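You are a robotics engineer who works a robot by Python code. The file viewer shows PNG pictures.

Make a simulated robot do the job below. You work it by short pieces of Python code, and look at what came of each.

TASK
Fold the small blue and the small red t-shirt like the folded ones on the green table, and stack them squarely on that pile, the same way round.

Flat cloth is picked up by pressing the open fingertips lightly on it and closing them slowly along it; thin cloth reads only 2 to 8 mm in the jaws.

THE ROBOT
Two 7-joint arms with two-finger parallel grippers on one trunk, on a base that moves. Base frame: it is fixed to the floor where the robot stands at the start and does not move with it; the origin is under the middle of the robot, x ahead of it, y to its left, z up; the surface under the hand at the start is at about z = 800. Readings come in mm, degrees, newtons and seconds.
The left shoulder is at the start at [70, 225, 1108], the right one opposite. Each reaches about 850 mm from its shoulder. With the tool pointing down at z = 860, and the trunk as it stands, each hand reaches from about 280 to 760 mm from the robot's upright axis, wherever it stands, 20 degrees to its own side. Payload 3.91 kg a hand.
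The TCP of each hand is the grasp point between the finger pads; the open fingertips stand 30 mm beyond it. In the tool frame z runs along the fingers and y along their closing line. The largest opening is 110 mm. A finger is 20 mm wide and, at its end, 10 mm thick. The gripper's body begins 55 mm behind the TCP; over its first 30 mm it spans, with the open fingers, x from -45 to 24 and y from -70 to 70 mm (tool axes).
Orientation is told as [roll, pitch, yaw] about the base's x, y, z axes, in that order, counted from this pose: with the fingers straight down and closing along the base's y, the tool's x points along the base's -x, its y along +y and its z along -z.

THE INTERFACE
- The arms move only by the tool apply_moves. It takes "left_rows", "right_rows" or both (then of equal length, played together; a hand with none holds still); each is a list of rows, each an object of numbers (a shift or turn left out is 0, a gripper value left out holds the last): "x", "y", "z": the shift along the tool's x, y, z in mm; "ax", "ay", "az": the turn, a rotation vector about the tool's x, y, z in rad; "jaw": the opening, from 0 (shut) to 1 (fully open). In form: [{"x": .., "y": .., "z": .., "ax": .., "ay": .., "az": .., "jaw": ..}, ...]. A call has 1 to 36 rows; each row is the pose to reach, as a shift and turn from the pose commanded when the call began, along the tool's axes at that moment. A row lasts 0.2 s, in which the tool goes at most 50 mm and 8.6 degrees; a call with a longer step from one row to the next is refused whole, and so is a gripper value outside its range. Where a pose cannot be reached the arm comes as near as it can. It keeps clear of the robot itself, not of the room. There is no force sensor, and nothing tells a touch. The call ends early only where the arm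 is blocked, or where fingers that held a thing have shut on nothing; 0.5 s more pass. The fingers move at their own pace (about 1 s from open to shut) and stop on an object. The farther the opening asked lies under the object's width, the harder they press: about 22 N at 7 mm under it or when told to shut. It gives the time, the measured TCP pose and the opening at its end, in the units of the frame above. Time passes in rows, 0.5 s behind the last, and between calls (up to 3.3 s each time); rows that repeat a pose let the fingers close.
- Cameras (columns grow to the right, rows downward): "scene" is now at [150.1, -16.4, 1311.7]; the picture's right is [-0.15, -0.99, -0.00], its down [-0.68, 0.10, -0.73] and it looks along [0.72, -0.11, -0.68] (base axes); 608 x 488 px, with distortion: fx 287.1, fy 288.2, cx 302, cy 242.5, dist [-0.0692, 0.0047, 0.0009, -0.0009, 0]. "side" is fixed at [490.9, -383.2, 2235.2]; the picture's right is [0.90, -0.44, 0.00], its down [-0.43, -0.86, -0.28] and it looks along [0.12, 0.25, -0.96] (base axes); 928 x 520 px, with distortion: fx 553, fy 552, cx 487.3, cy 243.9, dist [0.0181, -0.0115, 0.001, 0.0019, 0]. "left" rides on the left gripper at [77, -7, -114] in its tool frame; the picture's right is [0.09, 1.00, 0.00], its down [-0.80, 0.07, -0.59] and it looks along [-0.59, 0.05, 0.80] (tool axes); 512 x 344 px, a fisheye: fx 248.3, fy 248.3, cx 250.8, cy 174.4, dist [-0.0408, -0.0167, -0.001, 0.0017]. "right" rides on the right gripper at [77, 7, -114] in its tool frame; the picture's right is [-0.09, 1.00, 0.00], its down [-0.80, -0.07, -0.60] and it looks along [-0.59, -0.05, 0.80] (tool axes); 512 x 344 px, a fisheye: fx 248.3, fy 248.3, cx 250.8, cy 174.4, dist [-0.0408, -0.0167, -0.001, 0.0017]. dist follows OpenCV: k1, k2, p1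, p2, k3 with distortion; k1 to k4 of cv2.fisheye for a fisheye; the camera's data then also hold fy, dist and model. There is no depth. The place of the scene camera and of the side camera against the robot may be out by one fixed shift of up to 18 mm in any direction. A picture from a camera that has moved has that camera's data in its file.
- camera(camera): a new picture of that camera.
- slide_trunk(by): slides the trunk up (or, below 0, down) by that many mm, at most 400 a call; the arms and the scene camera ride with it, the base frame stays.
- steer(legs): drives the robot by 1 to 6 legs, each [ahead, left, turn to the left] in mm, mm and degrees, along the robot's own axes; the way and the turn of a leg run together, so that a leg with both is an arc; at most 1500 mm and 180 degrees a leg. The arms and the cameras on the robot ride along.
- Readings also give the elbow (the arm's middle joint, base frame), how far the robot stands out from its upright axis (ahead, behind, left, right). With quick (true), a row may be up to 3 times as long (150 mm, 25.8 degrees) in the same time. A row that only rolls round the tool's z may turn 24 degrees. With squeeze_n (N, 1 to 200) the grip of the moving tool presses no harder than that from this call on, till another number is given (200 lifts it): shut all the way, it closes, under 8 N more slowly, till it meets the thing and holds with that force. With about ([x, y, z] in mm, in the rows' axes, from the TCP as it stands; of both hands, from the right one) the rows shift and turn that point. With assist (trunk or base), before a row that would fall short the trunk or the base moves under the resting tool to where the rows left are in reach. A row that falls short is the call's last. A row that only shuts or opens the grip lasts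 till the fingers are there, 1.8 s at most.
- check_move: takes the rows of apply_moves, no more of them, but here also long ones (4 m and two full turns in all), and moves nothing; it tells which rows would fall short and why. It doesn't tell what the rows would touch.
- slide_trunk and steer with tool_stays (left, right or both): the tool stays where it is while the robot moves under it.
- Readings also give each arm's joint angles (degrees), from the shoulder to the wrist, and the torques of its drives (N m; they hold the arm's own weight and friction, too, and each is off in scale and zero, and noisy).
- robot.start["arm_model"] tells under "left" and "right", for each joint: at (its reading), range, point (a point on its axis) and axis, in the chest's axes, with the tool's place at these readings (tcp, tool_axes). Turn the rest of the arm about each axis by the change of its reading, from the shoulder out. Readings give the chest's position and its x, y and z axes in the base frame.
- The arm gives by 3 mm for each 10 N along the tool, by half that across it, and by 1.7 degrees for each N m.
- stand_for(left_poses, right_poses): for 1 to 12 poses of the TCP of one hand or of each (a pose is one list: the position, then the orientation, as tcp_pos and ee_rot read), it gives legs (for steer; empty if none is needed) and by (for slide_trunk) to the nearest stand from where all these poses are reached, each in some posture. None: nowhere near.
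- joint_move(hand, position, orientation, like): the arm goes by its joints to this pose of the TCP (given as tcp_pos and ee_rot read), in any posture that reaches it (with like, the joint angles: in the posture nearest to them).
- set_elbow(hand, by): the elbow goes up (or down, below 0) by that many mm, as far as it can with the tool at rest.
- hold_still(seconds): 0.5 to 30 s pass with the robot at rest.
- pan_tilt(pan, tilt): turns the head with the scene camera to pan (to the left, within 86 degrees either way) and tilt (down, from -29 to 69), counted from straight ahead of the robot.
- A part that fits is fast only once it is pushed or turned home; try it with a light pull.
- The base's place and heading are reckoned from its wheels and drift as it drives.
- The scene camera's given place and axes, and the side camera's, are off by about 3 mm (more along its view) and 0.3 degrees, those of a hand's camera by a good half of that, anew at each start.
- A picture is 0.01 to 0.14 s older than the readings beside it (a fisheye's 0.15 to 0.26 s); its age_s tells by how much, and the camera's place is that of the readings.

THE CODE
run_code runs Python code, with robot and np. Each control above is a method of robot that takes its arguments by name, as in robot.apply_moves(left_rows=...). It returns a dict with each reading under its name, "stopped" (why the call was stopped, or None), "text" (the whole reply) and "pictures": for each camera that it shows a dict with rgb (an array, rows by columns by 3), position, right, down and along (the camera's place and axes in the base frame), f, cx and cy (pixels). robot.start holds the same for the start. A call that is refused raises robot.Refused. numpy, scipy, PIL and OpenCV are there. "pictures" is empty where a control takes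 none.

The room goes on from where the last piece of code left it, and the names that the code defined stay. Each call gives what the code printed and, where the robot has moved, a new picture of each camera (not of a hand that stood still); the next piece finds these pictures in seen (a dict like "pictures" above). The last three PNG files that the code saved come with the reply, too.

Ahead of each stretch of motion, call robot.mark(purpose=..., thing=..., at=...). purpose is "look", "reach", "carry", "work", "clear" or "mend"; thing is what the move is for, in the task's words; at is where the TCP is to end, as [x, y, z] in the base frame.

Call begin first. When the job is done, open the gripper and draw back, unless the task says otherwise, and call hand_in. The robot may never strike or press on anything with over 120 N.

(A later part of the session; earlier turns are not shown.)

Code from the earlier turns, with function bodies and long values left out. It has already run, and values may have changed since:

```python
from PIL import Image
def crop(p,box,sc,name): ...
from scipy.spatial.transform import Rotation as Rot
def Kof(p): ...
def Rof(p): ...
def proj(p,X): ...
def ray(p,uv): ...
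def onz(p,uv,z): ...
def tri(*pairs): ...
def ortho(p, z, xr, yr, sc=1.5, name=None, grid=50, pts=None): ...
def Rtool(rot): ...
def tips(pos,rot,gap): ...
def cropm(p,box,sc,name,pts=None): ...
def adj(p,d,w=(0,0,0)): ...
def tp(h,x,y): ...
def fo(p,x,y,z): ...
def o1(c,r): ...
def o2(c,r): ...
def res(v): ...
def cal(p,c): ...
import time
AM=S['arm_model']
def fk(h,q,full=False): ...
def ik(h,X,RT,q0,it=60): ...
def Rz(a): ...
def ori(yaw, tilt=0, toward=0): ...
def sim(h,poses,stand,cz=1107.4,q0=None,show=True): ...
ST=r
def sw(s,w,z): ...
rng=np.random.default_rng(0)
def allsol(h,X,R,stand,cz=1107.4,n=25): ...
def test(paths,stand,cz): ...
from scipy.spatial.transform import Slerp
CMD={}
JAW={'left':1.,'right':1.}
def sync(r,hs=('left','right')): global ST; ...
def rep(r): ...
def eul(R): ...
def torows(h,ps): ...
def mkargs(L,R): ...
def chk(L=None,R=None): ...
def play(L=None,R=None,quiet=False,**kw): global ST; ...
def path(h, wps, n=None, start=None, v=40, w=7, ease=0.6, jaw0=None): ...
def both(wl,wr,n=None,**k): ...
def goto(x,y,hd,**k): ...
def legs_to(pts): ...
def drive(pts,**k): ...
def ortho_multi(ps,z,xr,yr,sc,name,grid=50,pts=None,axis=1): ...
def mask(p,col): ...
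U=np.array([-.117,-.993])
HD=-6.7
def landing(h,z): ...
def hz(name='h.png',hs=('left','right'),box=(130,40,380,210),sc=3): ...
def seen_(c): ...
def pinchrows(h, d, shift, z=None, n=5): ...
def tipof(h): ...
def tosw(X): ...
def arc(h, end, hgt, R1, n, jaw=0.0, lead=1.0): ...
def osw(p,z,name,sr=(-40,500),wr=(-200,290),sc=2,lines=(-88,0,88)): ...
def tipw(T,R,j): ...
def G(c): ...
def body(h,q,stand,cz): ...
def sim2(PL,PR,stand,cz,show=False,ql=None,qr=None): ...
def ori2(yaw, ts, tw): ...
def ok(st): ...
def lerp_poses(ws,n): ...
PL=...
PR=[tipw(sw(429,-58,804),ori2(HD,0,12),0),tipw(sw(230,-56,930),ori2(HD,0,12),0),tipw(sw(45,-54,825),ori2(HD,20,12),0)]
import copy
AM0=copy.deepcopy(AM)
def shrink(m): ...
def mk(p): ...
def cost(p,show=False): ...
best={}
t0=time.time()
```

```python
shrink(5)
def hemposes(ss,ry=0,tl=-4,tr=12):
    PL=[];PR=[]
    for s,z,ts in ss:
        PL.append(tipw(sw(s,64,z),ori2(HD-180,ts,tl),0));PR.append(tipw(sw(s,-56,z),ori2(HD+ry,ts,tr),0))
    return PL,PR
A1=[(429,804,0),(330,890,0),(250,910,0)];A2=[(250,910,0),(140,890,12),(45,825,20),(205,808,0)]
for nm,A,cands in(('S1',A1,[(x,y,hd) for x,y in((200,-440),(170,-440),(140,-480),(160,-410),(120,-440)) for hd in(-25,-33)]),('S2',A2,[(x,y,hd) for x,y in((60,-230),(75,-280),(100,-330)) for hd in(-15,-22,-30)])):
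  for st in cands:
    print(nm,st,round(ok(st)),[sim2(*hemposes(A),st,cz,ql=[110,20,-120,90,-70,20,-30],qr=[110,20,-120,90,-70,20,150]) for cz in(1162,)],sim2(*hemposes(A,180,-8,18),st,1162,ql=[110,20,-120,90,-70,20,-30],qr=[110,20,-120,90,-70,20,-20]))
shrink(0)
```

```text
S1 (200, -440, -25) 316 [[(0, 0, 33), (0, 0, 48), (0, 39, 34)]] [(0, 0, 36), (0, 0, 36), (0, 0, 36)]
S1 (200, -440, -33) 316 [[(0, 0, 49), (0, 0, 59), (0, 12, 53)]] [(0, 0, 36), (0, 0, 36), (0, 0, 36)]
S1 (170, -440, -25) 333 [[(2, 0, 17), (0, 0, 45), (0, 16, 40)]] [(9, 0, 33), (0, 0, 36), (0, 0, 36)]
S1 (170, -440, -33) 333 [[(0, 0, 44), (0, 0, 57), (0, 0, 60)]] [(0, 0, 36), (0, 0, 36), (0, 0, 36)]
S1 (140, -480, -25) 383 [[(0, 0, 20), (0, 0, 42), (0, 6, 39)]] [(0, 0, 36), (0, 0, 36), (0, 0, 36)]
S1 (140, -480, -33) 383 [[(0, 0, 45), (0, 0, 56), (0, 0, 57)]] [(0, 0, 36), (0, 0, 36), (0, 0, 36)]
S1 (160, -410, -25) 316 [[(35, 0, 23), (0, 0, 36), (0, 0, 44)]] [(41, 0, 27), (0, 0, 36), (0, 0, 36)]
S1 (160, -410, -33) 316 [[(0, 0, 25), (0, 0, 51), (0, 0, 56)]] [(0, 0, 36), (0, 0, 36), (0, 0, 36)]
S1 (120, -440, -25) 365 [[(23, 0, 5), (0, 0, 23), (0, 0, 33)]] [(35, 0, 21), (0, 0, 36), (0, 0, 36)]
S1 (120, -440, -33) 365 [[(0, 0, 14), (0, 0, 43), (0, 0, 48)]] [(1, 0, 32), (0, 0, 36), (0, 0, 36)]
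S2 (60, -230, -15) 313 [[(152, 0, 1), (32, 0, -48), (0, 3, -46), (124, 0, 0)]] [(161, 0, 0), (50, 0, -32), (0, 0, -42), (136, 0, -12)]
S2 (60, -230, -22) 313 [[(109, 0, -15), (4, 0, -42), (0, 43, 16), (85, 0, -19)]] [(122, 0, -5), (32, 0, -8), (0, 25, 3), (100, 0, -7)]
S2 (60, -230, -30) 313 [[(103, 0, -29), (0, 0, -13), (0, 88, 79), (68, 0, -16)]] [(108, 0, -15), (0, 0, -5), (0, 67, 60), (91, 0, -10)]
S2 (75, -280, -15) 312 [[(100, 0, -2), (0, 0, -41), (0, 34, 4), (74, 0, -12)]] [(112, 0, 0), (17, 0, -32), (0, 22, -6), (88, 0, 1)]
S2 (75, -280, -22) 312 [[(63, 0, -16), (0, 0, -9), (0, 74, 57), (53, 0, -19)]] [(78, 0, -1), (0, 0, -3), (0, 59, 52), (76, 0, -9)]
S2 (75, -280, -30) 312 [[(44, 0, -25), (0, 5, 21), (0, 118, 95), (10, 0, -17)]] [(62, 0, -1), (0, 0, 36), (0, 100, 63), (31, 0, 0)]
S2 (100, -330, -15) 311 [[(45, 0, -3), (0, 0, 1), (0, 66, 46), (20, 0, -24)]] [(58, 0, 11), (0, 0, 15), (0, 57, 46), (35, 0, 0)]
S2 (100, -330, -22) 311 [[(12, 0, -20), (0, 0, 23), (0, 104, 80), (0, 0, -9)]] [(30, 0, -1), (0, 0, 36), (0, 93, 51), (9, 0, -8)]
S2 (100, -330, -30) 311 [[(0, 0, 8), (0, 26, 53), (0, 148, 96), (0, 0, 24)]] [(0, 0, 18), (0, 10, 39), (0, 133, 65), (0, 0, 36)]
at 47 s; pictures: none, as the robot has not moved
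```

```python
shrink(4)
def mk(p):
    x,y,hd,cz,tl0,tl1,tr0,tr1,ry,ts,tsl,yr,hm=p
    PL=[tipw(sw(429,66,804),ori2(HD-180,0,tl0),0),tipw(sw(230,66,hm),ori2(HD-180,0,(tl0+tl1)/2),0),tipw(sw(42,66,825),ori2(HD-180,tsl,tl1),0)]
    PR=[tipw(sw(429,-54,804),ori2(HD+ry,0,tr0),0),tipw(sw(230,-52,hm),ori2(HD+ry+yr/2,0,(tr0+tr1)/2),0),tipw(sw(42,-50,825),ori2(HD+ry+yr,ts,tr1),0)]
    return PL,PR
def cost(p,show=False):
    if ok(p[:2])<312: return 1e4
    PL,PR=mk(p);PL,PR=lerp_poses(PL,2),lerp_poses(PR,2)
    o=np.array(sim2(PL,PR,p[:3],p[3],show,ql=[110,20,-120,90,-70,20,-30],qr=[110,20,-120,90,-70,20,150 if p[8]==0 else -20]))
    return o[:,:2].sum()+np.maximum(30-o[:,2],0).sum()*2-p[9]*1.0-p[10]*.2+.2*abs(p[7]-p[6])
t0=time.time()
for ry in(0,180):
    p=np.array([168,-434,-24,1275,5,5,15,29,ry,7.,15,0,890]) if ry==0 else np.array([200,-445,-23,1290,-5,-10,15,25,ry,7.,15,0,890]);c=cost(p)
    for i in range(450):
        q=p+rng.normal(size=13)*np.array([12,12,3,18,3,4,3,4,0,3,4,4,10])*(rng.random(13)<.3)
        q[4]=np.clip(q[4],-10,10);q[5]=np.clip(q[5],-25,20);q[6]=np.clip(q[6],-5,15);q[7]=np.clip(q[7],-15,32);q[9]=np.clip(q[9],0,25);q[10]=np.clip(q[10],0,30);q[3]=np.clip(q[3],1050,1400);q[11]=np.clip(q[11],-15,15);q[12]=np.clip(q[12],870,920)
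        d=cost(q)
        if d<=c:p,c=q,d
    best[ry]=p;print(ry,p.round(),c,time.time()-t0);cost(p,True)
shrink(0)
```

```text
0 [ 192. -432.  -25. 1282.    6.   -3.   15.   29.    0.    6.   27.   11.
  893.] -8.602562107403363 61.53271245956421
[ 65. -18. -75.  19. -69. -32. -44.] [  70.   37. -103.  102.  -55.  -30.  128.] (0, 0, 45) ymin -971.0
[  82.    9. -106.   67.  -70.   -4.  -12.] [ 68.  23. -96. 105. -70. -39. 144.] (0, 0, 50) ymin -925.0
[  94.   27. -114.   90.  -68.    2.   -9.] [  79.    3. -102.  102.  -76.  -35.  164.] (0, 0, 63) ymin -843.0
[  80.   55. -104.   99.  -58.   -1.  -30.] [  67.  -16. -101.   82.  -80.  -46.  160.] (0, 0, 73) ymin -741.0
[ 65.  72. -96.  93. -47.  15. -52.] [ 29. -19. -89.  70.  -2. -85.  62.] (0, 0, 87) ymin -721.0
180 [ 217. -445.  -28. 1283.  -10.  -11.   15.   31.  180.    4.   30.    6.
  872.] -6.346510815290043 120.64793562889099
[  78.  -19. -138.   28.  -57.   41.   -8.] [  74.   33. -110.  105.  -53.  -31.  -47.] (0, 0, 33) ymin -982.0
[  85.   10. -115.   65.  -66.   16.  -12.] [  73.   19. -106.  107.  -64.  -38.  -30.] (0, 0, 44) ymin -931.0
[  91.   30. -115.   87.  -68.   12.  -12.] [  83.   -4. -111.  103.  -69.  -34.   -9.] (0, 0, 56) ymin -836.0
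[  79.   59. -105.   97.  -60.    8.  -33.] [  63.  -18. -103.   83.  -79.  -52.  -16.] (0, 0, 71) ymin -749.0
[ 64.  75. -97.  92. -49.  23. -56.] [  29.  -19.  -96.   72.    3.  -83. -112.] (0, 0, 79) ymin -733.0
at 47 s; pictures: none, as the robot has not moved
```

```python
shrink(4)
def cost2(p,show=False):
    x,y,hd,cz,tl,tr,ts=p
    if ok(p[:2])<312: return 1e4
    PL=[tipw(sw(s,66,z),ori2(HD-180,t,tl),0) for s,z,t in((260,900,0),(150,890,10),(42,825,25),(10,825,15))]
    PR=[tipw(sw(s,-52,z),ori2(HD,t,tr),0) for s,z,t in((260,900,0),(150,890,ts/3),(42,825,ts),(10,825,ts-12))]
    o=np.array(sim2(PL,PR,p[:3],cz,show,ql=[110,20,-120,90,-70,20,-30],qr=[80,10,-100,100,-70,-30,150]))
    return o[:,:2].sum()+np.maximum(30-o[:,2],0).sum()*2-ts+.2*abs(tr)
p=np.array([130,-375,-22,1280,0,22,10.]);c=cost2(p)
for i in range(600):
    q=p+rng.normal(size=7)*np.array([15,15,3,18,4,4,3])*(rng.random(7)<.5)
    q[3]=np.clip(q[3],1050,1400);q[4]=np.clip(q[4],-20,15);q[5]=np.clip(q[5],0,30);q[6]=np.clip(q[6],0,30)
    d=cost2(q)
    if d<=c:p,c=q,d
print(p.round(),c);cost2(p,True)
shrink(0)
```

```text
[ 100. -360.  -10. 1313.   15.   29.   30.] -24.110851757212142
[ 61. -17. -48.  28. -55. -61. -80.] [ 62.  39. -86. 106. -61. -49. 138.] (0, 0, 50) ymin -860.0
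[ 49.   7. -42.  59. -68. -54. -73.] [ 70.   7. -97.  86. -80. -50. 163.] (0, 0, 38) ymin -716.0
[ 38.  25. -39.  62. -58. -26. -86.] [ 41. -18. -81.  48. -16. -90.  78.] (0, 0, 30) ymin -650.0
[ 42.  28. -45.  64. -60. -33. -82.] [ 39. -16. -78.  53. -11. -84.  77.] (0, 0, 35) ymin -650.0
at 47 s; pictures: none, as the robot has not moved
```

```python
shrink(5)
def mk(p):
    x,y,hd,cz,tl0,tl1,tr0,tr1,ry,ts,tsl,ly,hm=p
    PL=[tipw(sw(429,66,804),ori2(HD+ly,0,tl0),0),tipw(sw(230,66,hm),ori2(HD+ly,tsl/3,(tl0+tl1)/2),0),tipw(sw(42,66,825),ori2(HD+ly,tsl,tl1),0)]
    PR=[tipw(sw(429,-54,804),ori2(HD+ry,0,tr0),0),tipw(sw(230,-52,hm),ori2(HD+ry,ts/3,(tr0+tr1)/2),0),tipw(sw(42,-50,825),ori2(HD+ry,ts,tr1),0)]
    return PL,PR
def cost(p,show=False):
    if ok(p[:2])<312: return 1e4
    PL,PR=mk(p);PL,PR=lerp_poses(PL,2),lerp_poses(PR,2)
    o=np.array(sim2(PL,PR,p[:3],p[3],show,ql=[50,-10,-30,40,-10,-80,-130],qr=[10,10,-20,100,-10,-100,0 if p[8]==0 else -160]))
    return o[:,:2].sum()+np.maximum(30-o[:,2],0).sum()*2-p[9]*1.0-p[10]*.3+.2*abs(p[7]-p[6])+.2*abs(p[5]-p[4])
t0=time.time()
for st in([160,-440,-24,1250],[200,-480,-10,1250]):
    p=np.array(st+[5,5,12,20,0,10.,15,-180,890]);c=cost(p)
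    for i in range(420):
        q=p+rng.normal(size=13)*np.array([15,15,3,18,3,4,3,4,0,3,4,0,10])*(rng.random(13)<.35)
        q[4]=np.clip(q[4],-10,12);q[5]=np.clip(q[5],-25,20);q[6]=np.clip(q[6],-5,15);q[7]=np.clip(q[7],-15,32);q[9]=np.clip(q[9],0,25);q[10]=np.clip(q[10],0,30);q[3]=np.clip(q[3],1050,1420);q[12]=np.clip(q[12],870,920)
        d=cost(q)
        if d<=c:p,c=q,d
    print(p.round(),c,time.time()-t0);cost(p,True)
shrink(0)
```

```text
[ 158. -406.  -27. 1311.    9.   20.   15.   30.    0.    4.   30. -180.
  870.] -5.8367637166074955 54.64811849594116
[  49.  -18.  -33.   24.  -19.  -68. -106.] [  1.   0. -15.  92. -11. -79.   5.] (0, 0, 30) ymin -809.0
[ 28.  -0. -24.  69. -42. -80. -93.] [  3.   5. -36.  98.  -2. -80.  18.] (0, 0, 37) ymin -722.0
[  12.    1.   -3.   92.  -55.  -84. -100.] [ 13.   4. -58.  98.   8. -84.  30.] (0, 0, 38) ymin -737.0
[   1.    6.   14.   98.  -66.  -66. -101.] [ 22.  -4. -76.  84.  12. -80.  43.] (0, 0, 35) ymin -715.0
[-10.  26.  16.  95. -63. -32. -96.] [ 30. -18. -88.  64.  -1. -75.  70.] (0, 2, 35) ymin -694.0
[ 208. -480.  -10. 1250.    7.    6.   15.   21.    0.    7.   30. -180.
  898.] 13.262323544192116 120.57998442649841
[ 60. -18. -70.  38. -75. -45. -43.] [-22.   8. -12. 124.   2. -86.   9.] (28, 0, 38) ymin -796.0
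[  85.    2. -105.   75.  -68.   -5.  -14.] [ -4.  19. -39. 125.   6. -97.  33.] (0, 0, 47) ymin -854.0
[  94.   26. -107.   97.  -63.   -2.  -15.] [  14.   10.  -57.  118.    4. -109.   49.] (0, 0, 50) ymin -820.0
[  81.   50. -101.  103.  -55.   -3.  -35.] [  22.   -2.  -70.   99.    4. -104.   60.] (0, 0, 52) ymin -770.0
[ 68.  65. -94.  96. -46.  11. -56.] [ 27. -18. -76.  73.   2. -97.  69.] (0, 0, 54) ymin -770.0
at 47 s; pictures: none, as the robot has not moved
```

```python
robot.mark(purpose='reach',thing='the small blue t-shirt, hem corners',at=sw(429,66,836).round().tolist())
r=robot.slide_trunk(by=118);sync(r)
drive([(188,-437,-25)])
osw(G('scene'),808,'a.png',wr=(-150,200))
a=osw(G('left'),810,None,sr=(-40,300),wr=(-150,200),sc=2);b=osw(G('right'),805,None,sr=(300,520),wr=(-150,200),sc=2)
Image.fromarray(np.concatenate([np.array(a),np.array(b)],1)).save('c.png')
```

```text
t 51.0 stopped None base [188.9, -439.9, -25.4] chest [192.8, -442.9, 1281.4]
left [522.9, -470.4, 1048.1] [0.1, -0.1, -115.9] gap 39.3 d [0. 0. 0.] q [119, 37, -111, 138, -71, 13, 98] el [621.0, -211.0, 1396.0]
right [441.3, -753.4, 1038.9] [-0.1, -0.1, 64.2] gap 38.0 d [0. 0. 0.] q [120, 48, -118, 131, -73, 11, 81] el [239.0, -946.0, 1380.0]
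at 51 s; pictures: scene, right, left, side, a.png, c.png
```

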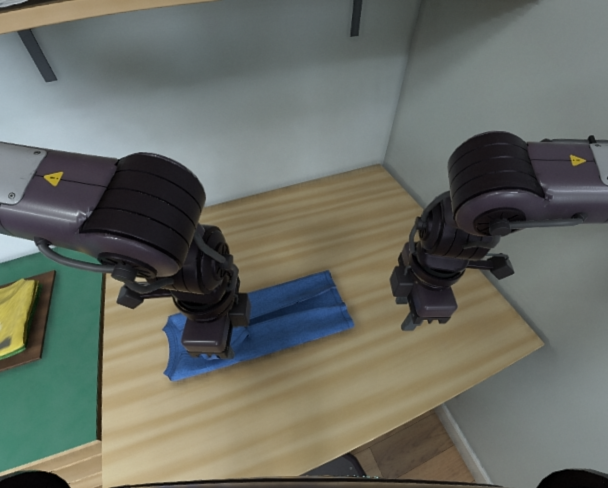

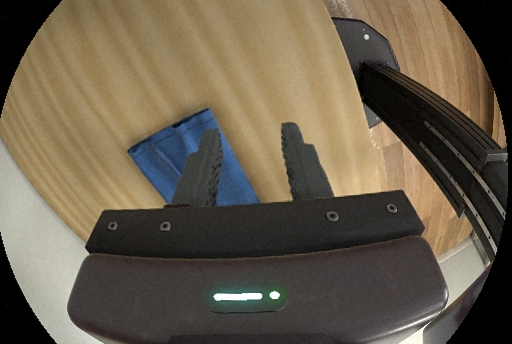

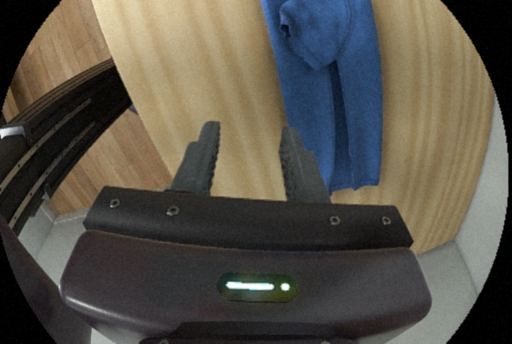

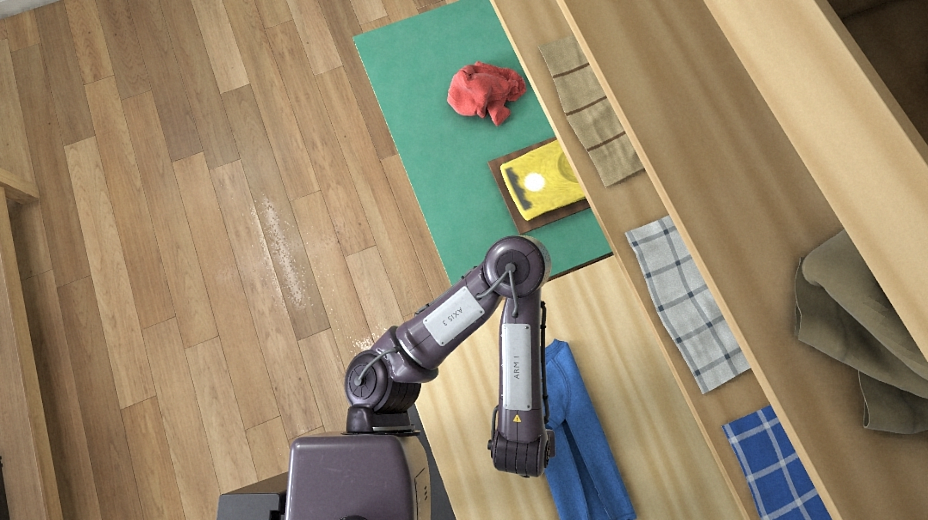

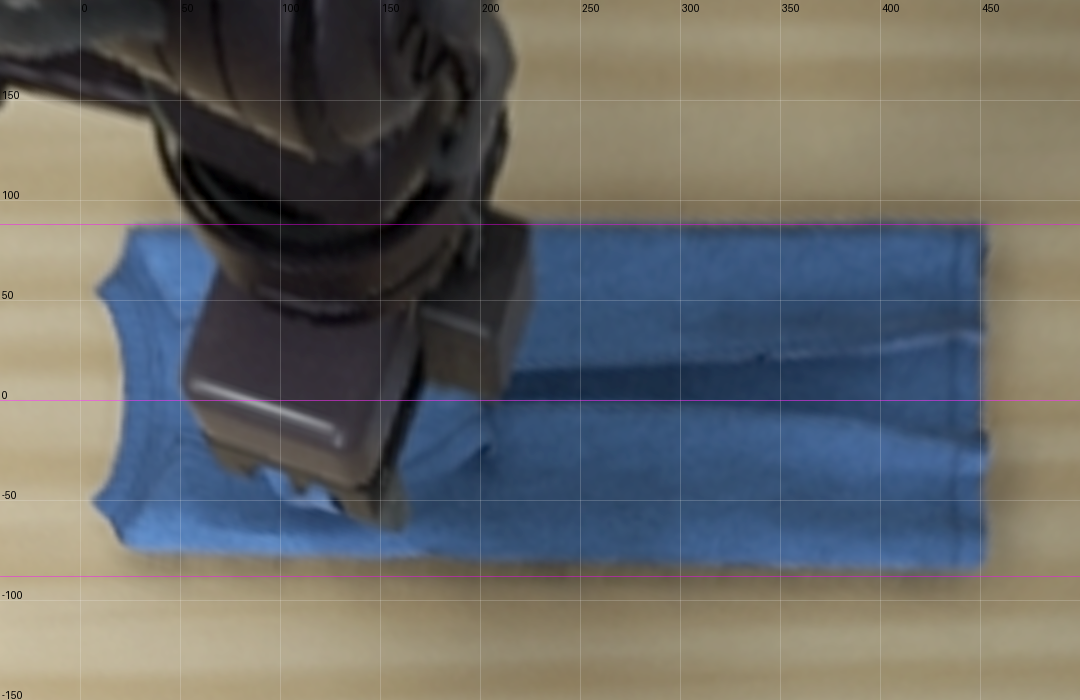

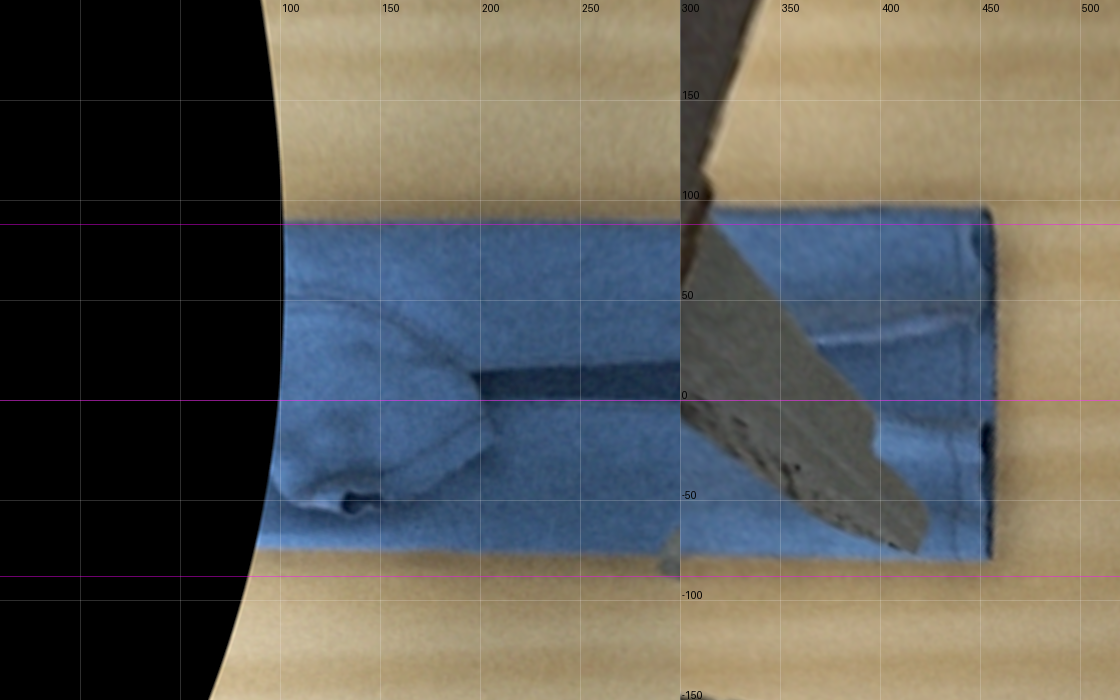

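```python
def trial(tl0,tr0,tl1,tr1,tsl,tsr,yr=8,hm=895,send=45):
    PL=[tipw(sw(300,20,960),ori2(HD-145,0,0),.3),tipw(sw(432,64,860),ori2(HD-180,0,tl0),.3),tipw(sw(432,64,803),ori2(HD-180,0,tl0),.3)]
    PR=[tipw(sw(432,-120,960),ori2(HD+40,0,tr0),.3),tipw(sw(432,-56,860),ori2(HD,0,tr0),.3),tipw(sw(432,-56,803),ori2(HD,0,tr0),.3)]
    for f in(.15,.35,.5,.65,.85,1):
        s=418+(send-418)*f;z=803+22*f+(hm-814)*np.sin(np.pi*f)**.7 if f<1 else 825
        PL.append(tipw(sw(s,64,z),ori2(HD-180,tsl*f,tl0+(tl1-tl0)*f),0));PR.append(tipw(sw(s,-56+4*f,z),ori2(HD+yr*f,tsr*f*f,tr0+(tr1-tr0)*f),0))
    return chk(PL,PR)
for a in[(4,15,-3,29,25,5),(4,15,-3,29,25,15),(0,12,-3,15,25,0),(0,12,-3,29,25,0)]:
    print(a);trial(*a)
```

```text
(4, 15, -3, 29, 25, 5)
right hand would fall short: row 8, 9 (row 8: the arm would meet the robot's body; short by 43.0 mm and 2.0 degrees; no clear posture reaches the last pose from here; it does with the base 71.0 mm ahead and 71.0 to the left; it does with the tool turned by [19.0, -19.0, 13.0] degrees about the base axes; with assist the robot looks for a place from which the rows are in reach)
(4, 15, -3, 29, 25, 15)
right hand would fall short: row 8, 9 (row 8: the arm would meet the robot's body; short by 64.0 mm and 5.0 degrees; no clear posture reaches the last pose from here; it does with the base 0.0 mm ahead and 100.0 to the left; it does with the tool turned by [19.0, -17.0, 16.0] degrees about the base axes; with assist the robot looks for a place from which the rows are in reach)
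(0, 12, -3, 15, 25, 0)
left hand would fall short: row 3 (row 3: the arm would meet the robot's body; short by 10.0 mm and 0.0 degrees; another posture of the arm reaches the last pose; with assist the robot looks for a place from which the rows are in reach)
right hand would fall short: row 8, 9 (row 8: the arm would meet the robot's body; short by 33.0 mm and 1.0 degrees; no clear posture reaches the last pose from here; it does with the base 0.0 mm ahead and 100.0 to the left and the trunk moved by 150.0; it does with the tool turned by [21.0, -21.0, 6.0] degrees about the base axes; with assist the robot looks for a place from which the rows are in reach)
(0, 12, -3, 29, 25, 0)
left hand would fall short: row 3 (row 3: the arm would meet the robot's body; short by 10.0 mm and 0.0 degrees; another posture of the arm reaches the last pose; with assist the robot looks for a place from which the rows are in reach)
right hand would fall short: row 8, 9 (row 8: the arm would meet the robot's body; short by 27.0 mm and 1.0 degrees; no clear posture reaches the last pose from here; it does with the base 71.0 mm ahead and 71.0 to the left; it does with the tool turned by [9.0, -10.0, 6.0] degrees about the base axes; with assist the robot looks for a place from which the rows are in reach)
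at 51 s; pictures: scene, side
```

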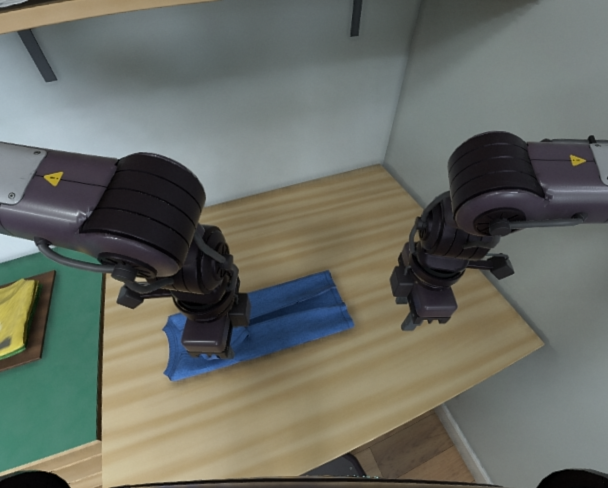

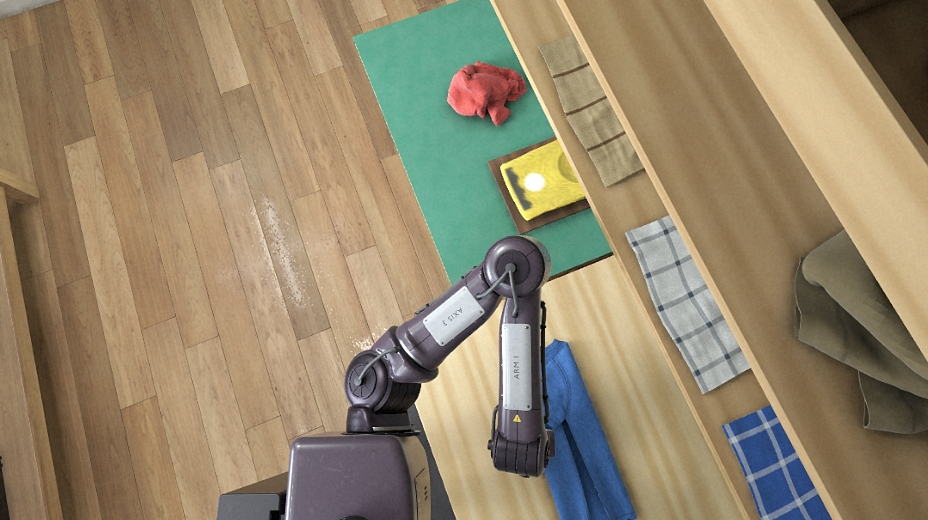

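```python
shrink(4)
for h in AM: AM[h]['range'][1][0]=-10
def cost2(p,show=False):
    x,y,hd,cz,tl,tr,ts,tl2=p
    if ok(p[:2])<316: return 1e4
    PL=[tipw(sw(s,66,z),ori2(HD-180,t,u),0) for s,z,t,u in((180,890,10,tl2),(110,870,15,tl),(45,825,25,tl),(15,825,15,tl))]
    PR=[tipw(sw(s,-52,z),ori2(HD,t,tr),0) for s,z,t in((180,890,0),(110,870,ts/2),(45,825,ts),(15,825,ts-12))]
    o=np.array(sim2(PL,PR,p[:3],cz,show,ql=[90,20,-110,90,-70,0,-10],qr=[80,10,-100,100,-70,-30,150]))
    return o[:,:2].sum()+np.maximum(30-o[:,2],0).sum()*2-ts+.2*abs(tr)
for fixz in(1281,None):
  p=np.array([100,-340,-10,1281,10,22,10.,10]);c=cost2(p)
  for i in range(500):
    q=p+rng.normal(size=8)*np.array([15,15,3,18,4,4,3,4])*(rng.random(8)<.5)
    q[3]=fixz or np.clip(q[3],1050,1400);q[4]=np.clip(q[4],-20,22);q[7]=np.clip(q[7],-20,22);q[5]=np.clip(q[5],0,30);q[6]=np.clip(q[6],0,25)
    d=cost2(q)
    if d<=c:p,c=q,d
  print(p.round(),c);cost2(p,True)
shrink(0)
```

```text
[  77. -317.  -13. 1281.   11.   28.   25.   17.] -19.33577370954312
[  82.    3. -101.   51.  -59.   -7.  -34.] [ 68.  26. -87.  96. -68. -45. 143.] (0, 0, 43) ymin -776.0
[ 78.  16. -96.  57. -57.  -2. -42.] [ 71.   1. -95.  76. -80. -47. 155.] (0, 0, 34) ymin -657.0
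[ 69.  29. -91.  60. -47.   3. -53.] [ 40. -10. -74.  61. -15. -90.  71.] (0, 0, 58) ymin -608.0
[ 71.  28. -92.  60. -54.  -4. -54.] [ 37.  -8. -70.  65. -14. -84.  71.] (0, 0, 58) ymin -608.0
[ 7.800e+01 -3.290e+02 -8.000e+00  1.336e+03  1.000e+00  2.600e+01
  2.500e+01  1.700e+01] -19.883175316719775
[ 74.  -8. -99.  35. -54.  -9. -46.] [ 59.  30. -84.  93. -62. -48. 137.] (0, 0, 36) ymin -778.0
[  79.  -10. -139.   25.  -38.   42.  -27.] [ 42.   6. -64.  74. -68. -77. 121.] (0, 0, 31) ymin -662.0
[  70.    0. -128.   20.  -34.   43.  -42.] [ 39. -10. -74.  52. -11. -85.  71.] (0, 0, 52) ymin -618.0
[  72.   -2. -132.   20.  -42.   39.  -44.] [ 36.  -8. -69.  58. -12. -78.  74.] (0, 0, 52) ymin -618.0
at 51 s; pictures: none, as the robot has not moved
```

```python
j=34/110
wl=[tipw(sw(300,20,960),ori2(HD-145,0,0),j),tipw(sw(432,63,850),ori2(HD-180,0,5),j),tipw(sw(432,63,826),ori2(HD-180,0,5),j)]
wr=[tipw(sw(445,-120,940),ori2(HD+35,0,8),j),tipw(sw(432,-54,850),ori2(HD,0,13),j),tipw(sw(432,-54,826),ori2(HD,0,13),j)]
L,R=both(wl,wr)
print(len(L));c=chk(L,R)
print([x[2] for x in sim2(L[::2],R[::2],ST['robot x, y, heading'],1281,ql=ST['left_joint angles'],qr=ST['right_joint angles'])])
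if 'fall short' not in c['text']:
    robot.mark(purpose='reach',thing='the small blue t-shirt, hem corners',at=L[-1][0].round().tolist())
    r=play(L,R)
    def land(h,z):
        T=tips(ST[h+'_tcp_pos'],ST[h+'_ee_rot'],ST[h+'_finger_gap']);T[:,2]+=z-T[:,2].mean();return T
    def hl(z,name='h.png',box=(130,40,380,210),sc=3,hs=('left','right')):
        Image.fromarray(np.concatenate([np.array(cropm(G(h),box,sc,None,land(h,z))) for h in hs],1)).save(name)
    hl(805)
```

```text
14
every row is in reach
[177, 157, 132, 101, 48, 19, 20]
t 54.7 stopped None base [189.0, -439.8, -25.4] chest [194.1, -445.0, 1281.5]
left [666.7, -734.3, 856.6] [0.0, 4.9, 173.3] gap 33.3 d [ 0.7 -1.3  0.7] q [84, -16, -125, 43, -61, 14, -6] el [561.0, -476.0, 1240.0]
right [545.4, -719.2, 855.2] [0.0, -12.9, -6.7] gap 35.0 d [-0.3 -0.4 -0. ] q [87, 31, -120, 105, -52, -21, 142] el [338.0, -913.0, 1260.0]
EXTRA ["left joints allow a turn about the tool's z of: [40.0, -250.0]", "right joints allow a turn about the tool's z of: [40.0, -170.0]"]
at 55 s; pictures: scene, right, left, side, h.png
```

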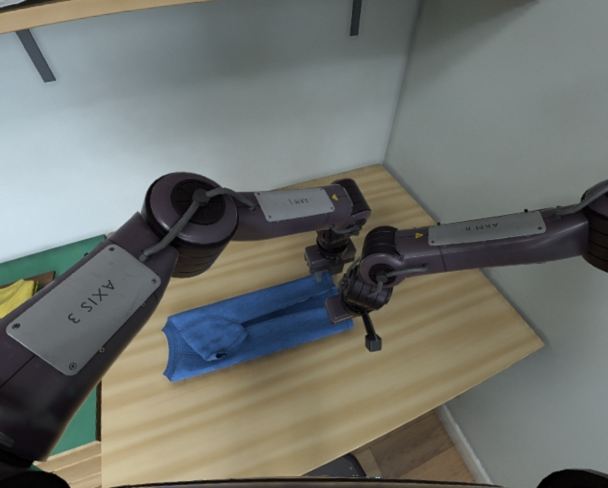

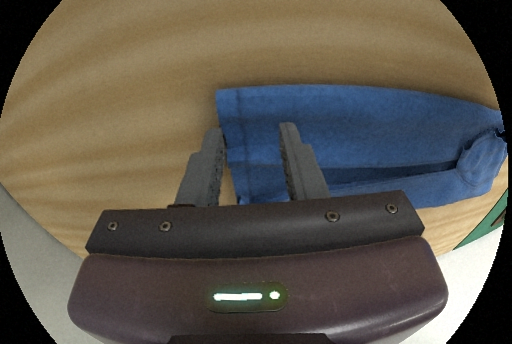

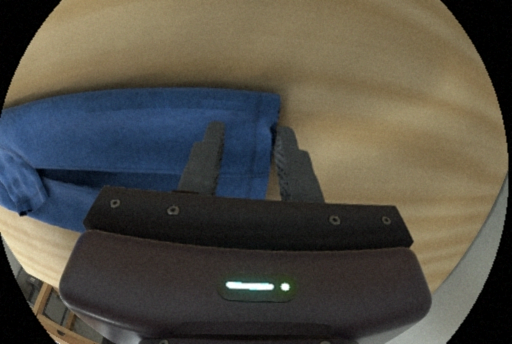

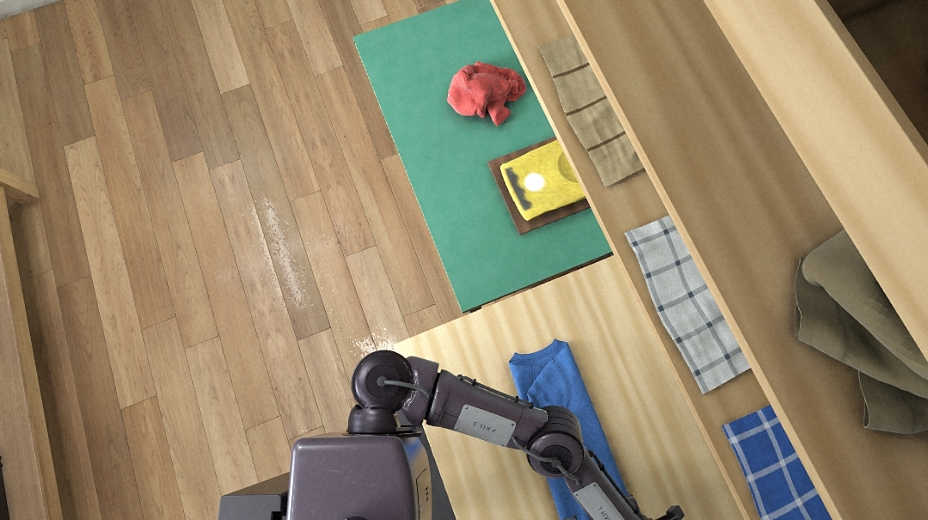

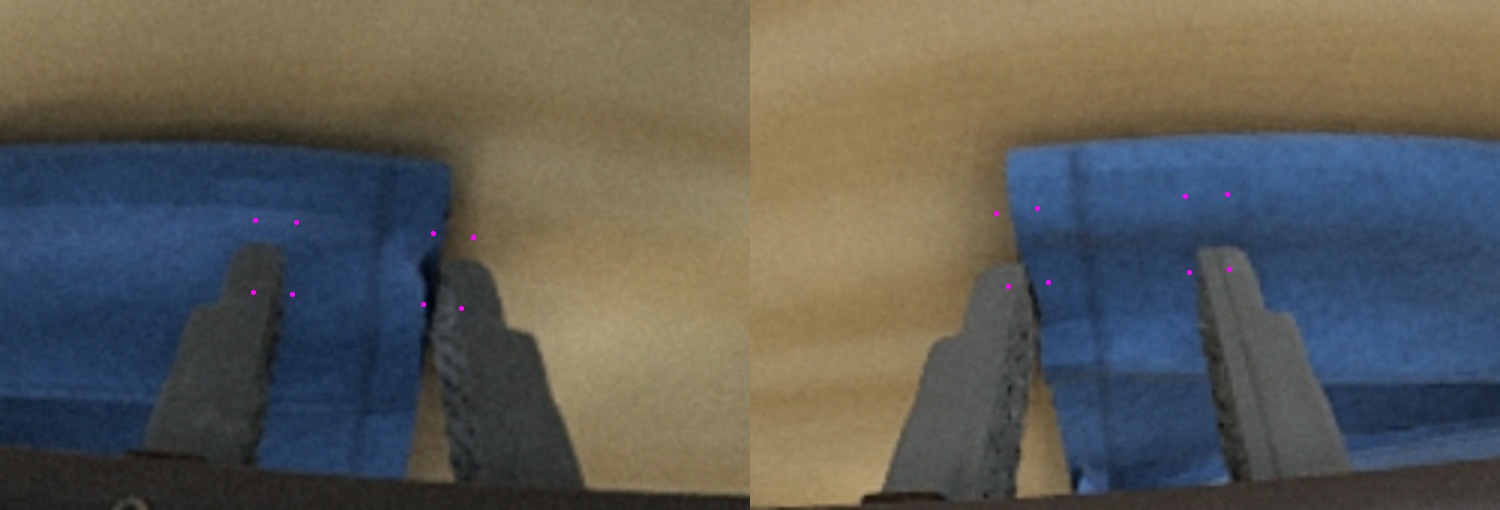

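```python
def pinchrows(h,d,shift,z=None,n=5,lag=0.3):
    X,R=CMD[h];j0=JAW[h];o=[];X=X.copy()
    if z is not None: X[2]=z
    g0=j0*110;gs=list(np.linspace(g0,13,n)[1:])+[0,0,0]
    f=np.array([0]+[(g0-a)/g0 for a in gs]);fr=f[1:]*(1-lag)+f[:-1]*lag
    for a,f in zip(gs,fr): o.append((X+np.r_[d,0]*shift*f,R,a/110))
    return o
L,R=both([tipw(sw(427,63,801.5),ori2(HD-180,0,5),j)],[tipw(sw(431,-55,803),ori2(HD,0,13),j)],n=4)
c=chk(L,R)
if 'fall short' not in c['text']:
    robot.mark(purpose='reach',thing='the small blue t-shirt, hem corners',at=L[-1][0].round().tolist())
    r=play(L,R);hz('a.png')
    dz=[ST[h+'_tcp_pos'][2]-CMD[h][0][2] for h in('left','right')]
    if min(dz)>1.2 and max(dz)<6:
        robot.mark(purpose='work',thing='the small blue t-shirt, pinch the hem',at=sw(413,63,835).round().tolist())
        r=play(pinchrows('left',-U,14),pinchrows('right',-U,14));hz()
```

```text
every row is in reach
t 56.4 stopped None base [189.0, -439.8, -25.4] chest [192.3, -444.1, 1281.1]
left [667.8, -729.1, 835.0] [0.1, 5.0, 173.3] gap 33.3 d [ 1.3 -1.1  3.6] q [80, -16, -123, 39, -61, 11, -10] el [557.0, -475.0, 1220.0]
right [545.4, -717.9, 835.6] [0.1, -13.2, -6.6] gap 33.0 d [ 0.6 -0.2  3.4] q [85, 30, -121, 103, -49, -22, 140] el [341.0, -909.0, 1247.1]
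EXTRA ["left joints allow a turn about the tool's z of: [60.0, -260.0]", "right joints allow a turn about the tool's z of: [40.0, -170.0]"]
t 58.0 stopped None base [189.0, -439.8, -25.4] chest [192.7, -444.3, 1282.4]
left [669.0, -716.0, 834.7] [0.3, 5.1, 173.3] gap 4.0 d [ 0.8 -1.9  3.3] q [81, -12, -122, 45, -60, 9, -8] el [573.0, -460.0, 1225.0]
right [547.3, -705.5, 835.6] [-0.1, -13.2, -6.7] gap 7.9 d [ 0.9 -1.7  3.4] q [85, 27, -121, 102, -50, -22, 142] el [350.0, -901.0, 1246.0]
EXTRA ["left joints allow a turn about the tool's z of: [70.0, -270.0]", "right joints allow a turn about the tool's z of: [40.0, -170.0]"]
at 58 s; pictures: scene, right, left, side, a.png, h.png
```

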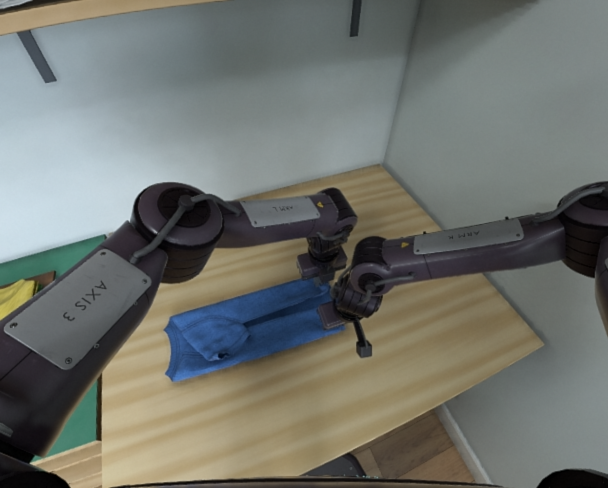

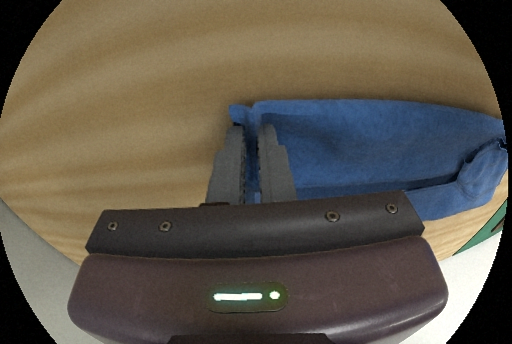

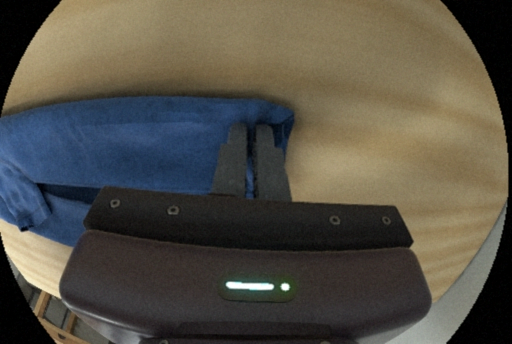

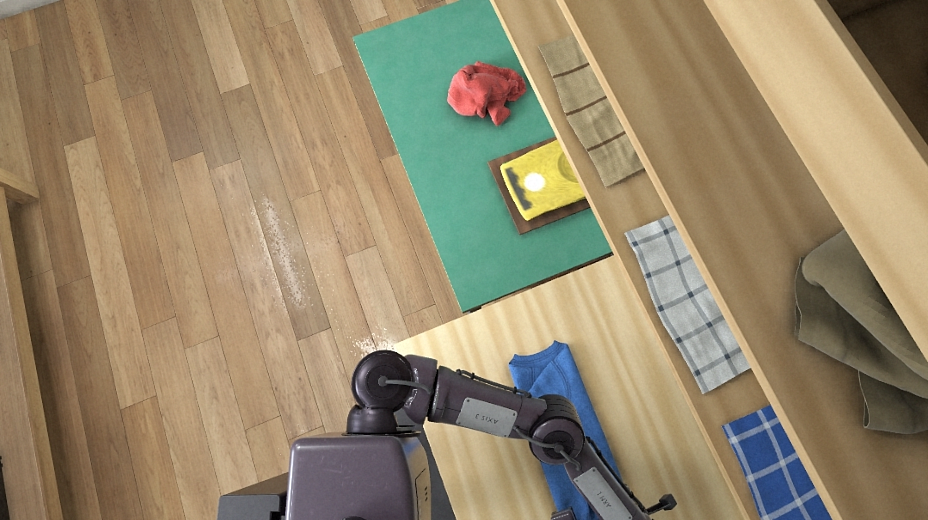

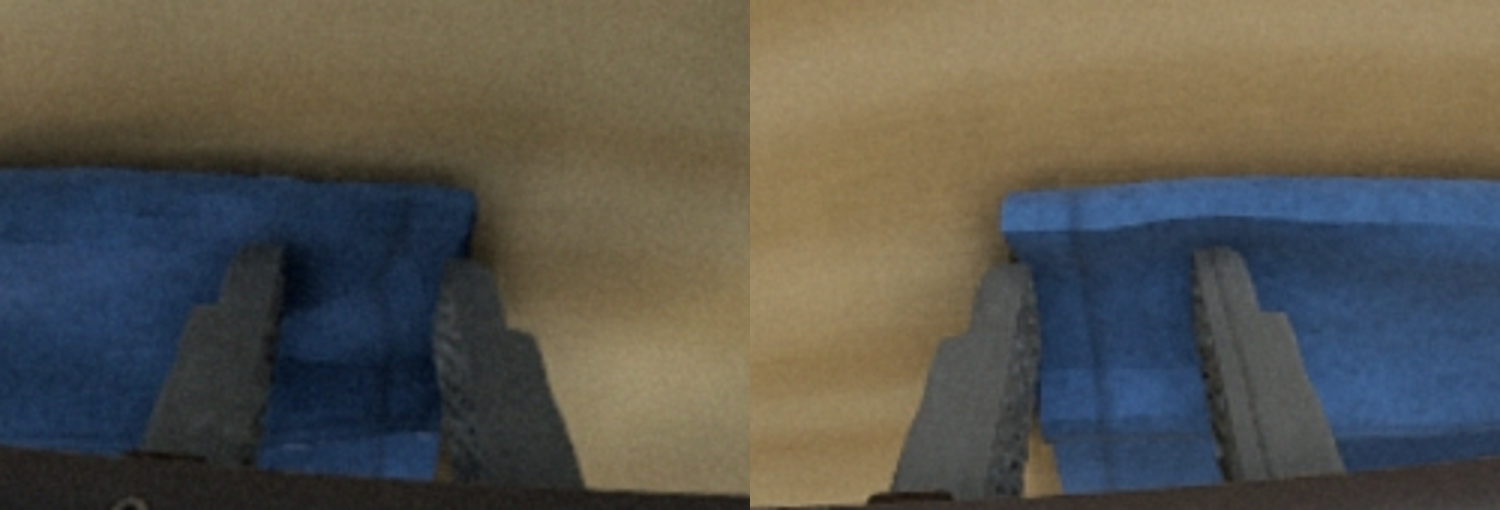

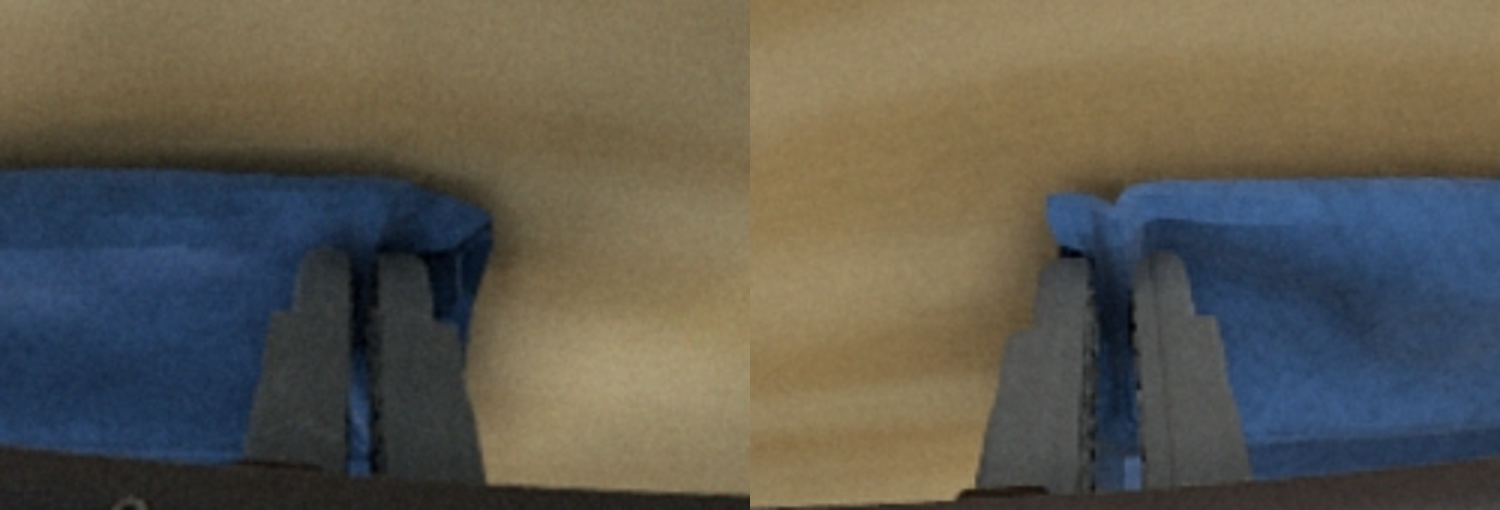

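```python
print(tosw(tipof('left')),tosw(tipof('right')))
for hm in(945,920,900):
    wl=[tipw(sw(385,64,803+(hm-803)*.5),ori2(HD-180,0,6),0),tipw(sw(290,65,hm-8),ori2(HD-180,3,10),0),tipw(sw(200,66,hm),ori2(HD-180,7,14),0)]
    wr=[tipw(sw(388,-55,804+(hm-803)*.5),ori2(HD,0,17),0),tipw(sw(293,-55,hm-8),ori2(HD+2,0,23),0),tipw(sw(203,-54,hm),ori2(HD+4,0,28),0)]
    L,R=both(wl,wr,n=12)
    c=chk(L,R)
    if 'fall short' not in c['text']: break
print(hm,[x[2] for x in sim2(L[::2],R[::2],ST['robot x, y, heading'],1281,ql=ST['left_joint angles'],qr=ST['right_joint angles'])])
shrink(3)
for h in AM: AM[h]['range'][1][0]=-12
for st in[(77,-317,-13),(85,-335,-16),(100,-355,-18)]:
    print(st,sim2([L[-1],tipw(sw(110,66,880),ori2(HD-180,15,11),0),tipw(sw(48,66,828),ori2(HD-180,25,11),0)],[R[-1],tipw(sw(110,-52,880),ori2(HD+2,12,28),0),tipw(sw(48,-52,828),ori2(HD,22,28),0)],st,1281,ql=[90,20,-110,90,-70,0,-10],qr=[80,10,-100,100,-70,-30,150]))
shrink(0)
```

```text
[412.9  63. ] [416.9 -55. ]
right hand would fall short: row 10, 11, 12 (row 10: joint 5, 7 at its end (1 is at the shoulder); short by 8.0 mm and 1.0 degrees; another posture of the arm reaches the last pose; with assist the robot looks for a place from which the rows are in reach)
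every row is in reach
920 [29, 34, 36, 41, 48, 52]
(77, -317, -13) [(0, 0, 46), (0, 0, 34), (0, 0, 59)]
(85, -335, -16) [(0, 0, 50), (0, 0, 40), (0, 5, 61)]
(100, -355, -18) [(0, 0, 50), (0, 0, 45), (0, 26, 70)]
at 58 s; pictures: scene, side
```

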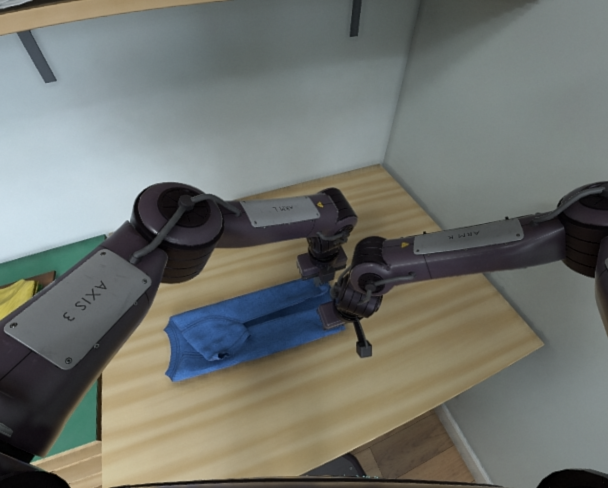

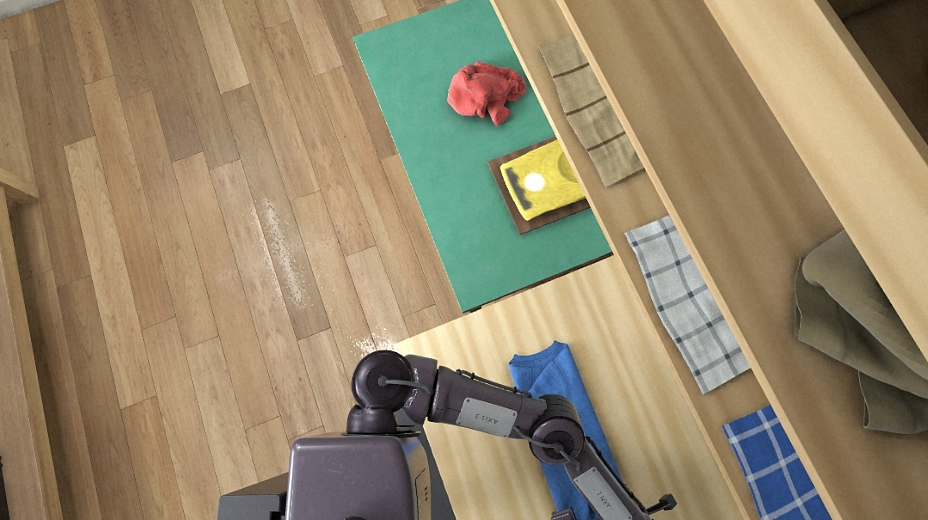

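```python
robot.mark(purpose='work',thing='the small blue t-shirt, fold the hem up to the collar',at=L[-1][0].round().tolist())
r=play(L,R);hz(box=(60,0,440,210),sc=2)
crop(G('scene'),(130,220,380,400),4,'a.png')
```

```text
t 61.6 stopped None base [189.0, -439.8, -25.4] chest [194.6, -441.9, 1282.1]
left [691.9, -499.6, 948.9] [7.2, 13.6, 175.0] gap 3.6 d [ 0.  -0.7  0. ] q [100, 42, -118, 112, -60, -14, -4] el [639.0, -196.0, 1315.0]
right [566.7, -490.3, 945.4] [-1.9, -27.9, -2.0] gap 7.6 d [ 1.5  0.2 -1.1] q [77, -4, -98, 103, -84, -42, 173] el [435.0, -764.0, 1214.0]
EXTRA ["left joints allow a turn about the tool's z of: [180.0, -180.0]", "right joints allow a turn about the tool's z of: [0.0, -220.0]"]
at 62 s; pictures: scene, right, left, side, h.png, a.png
```

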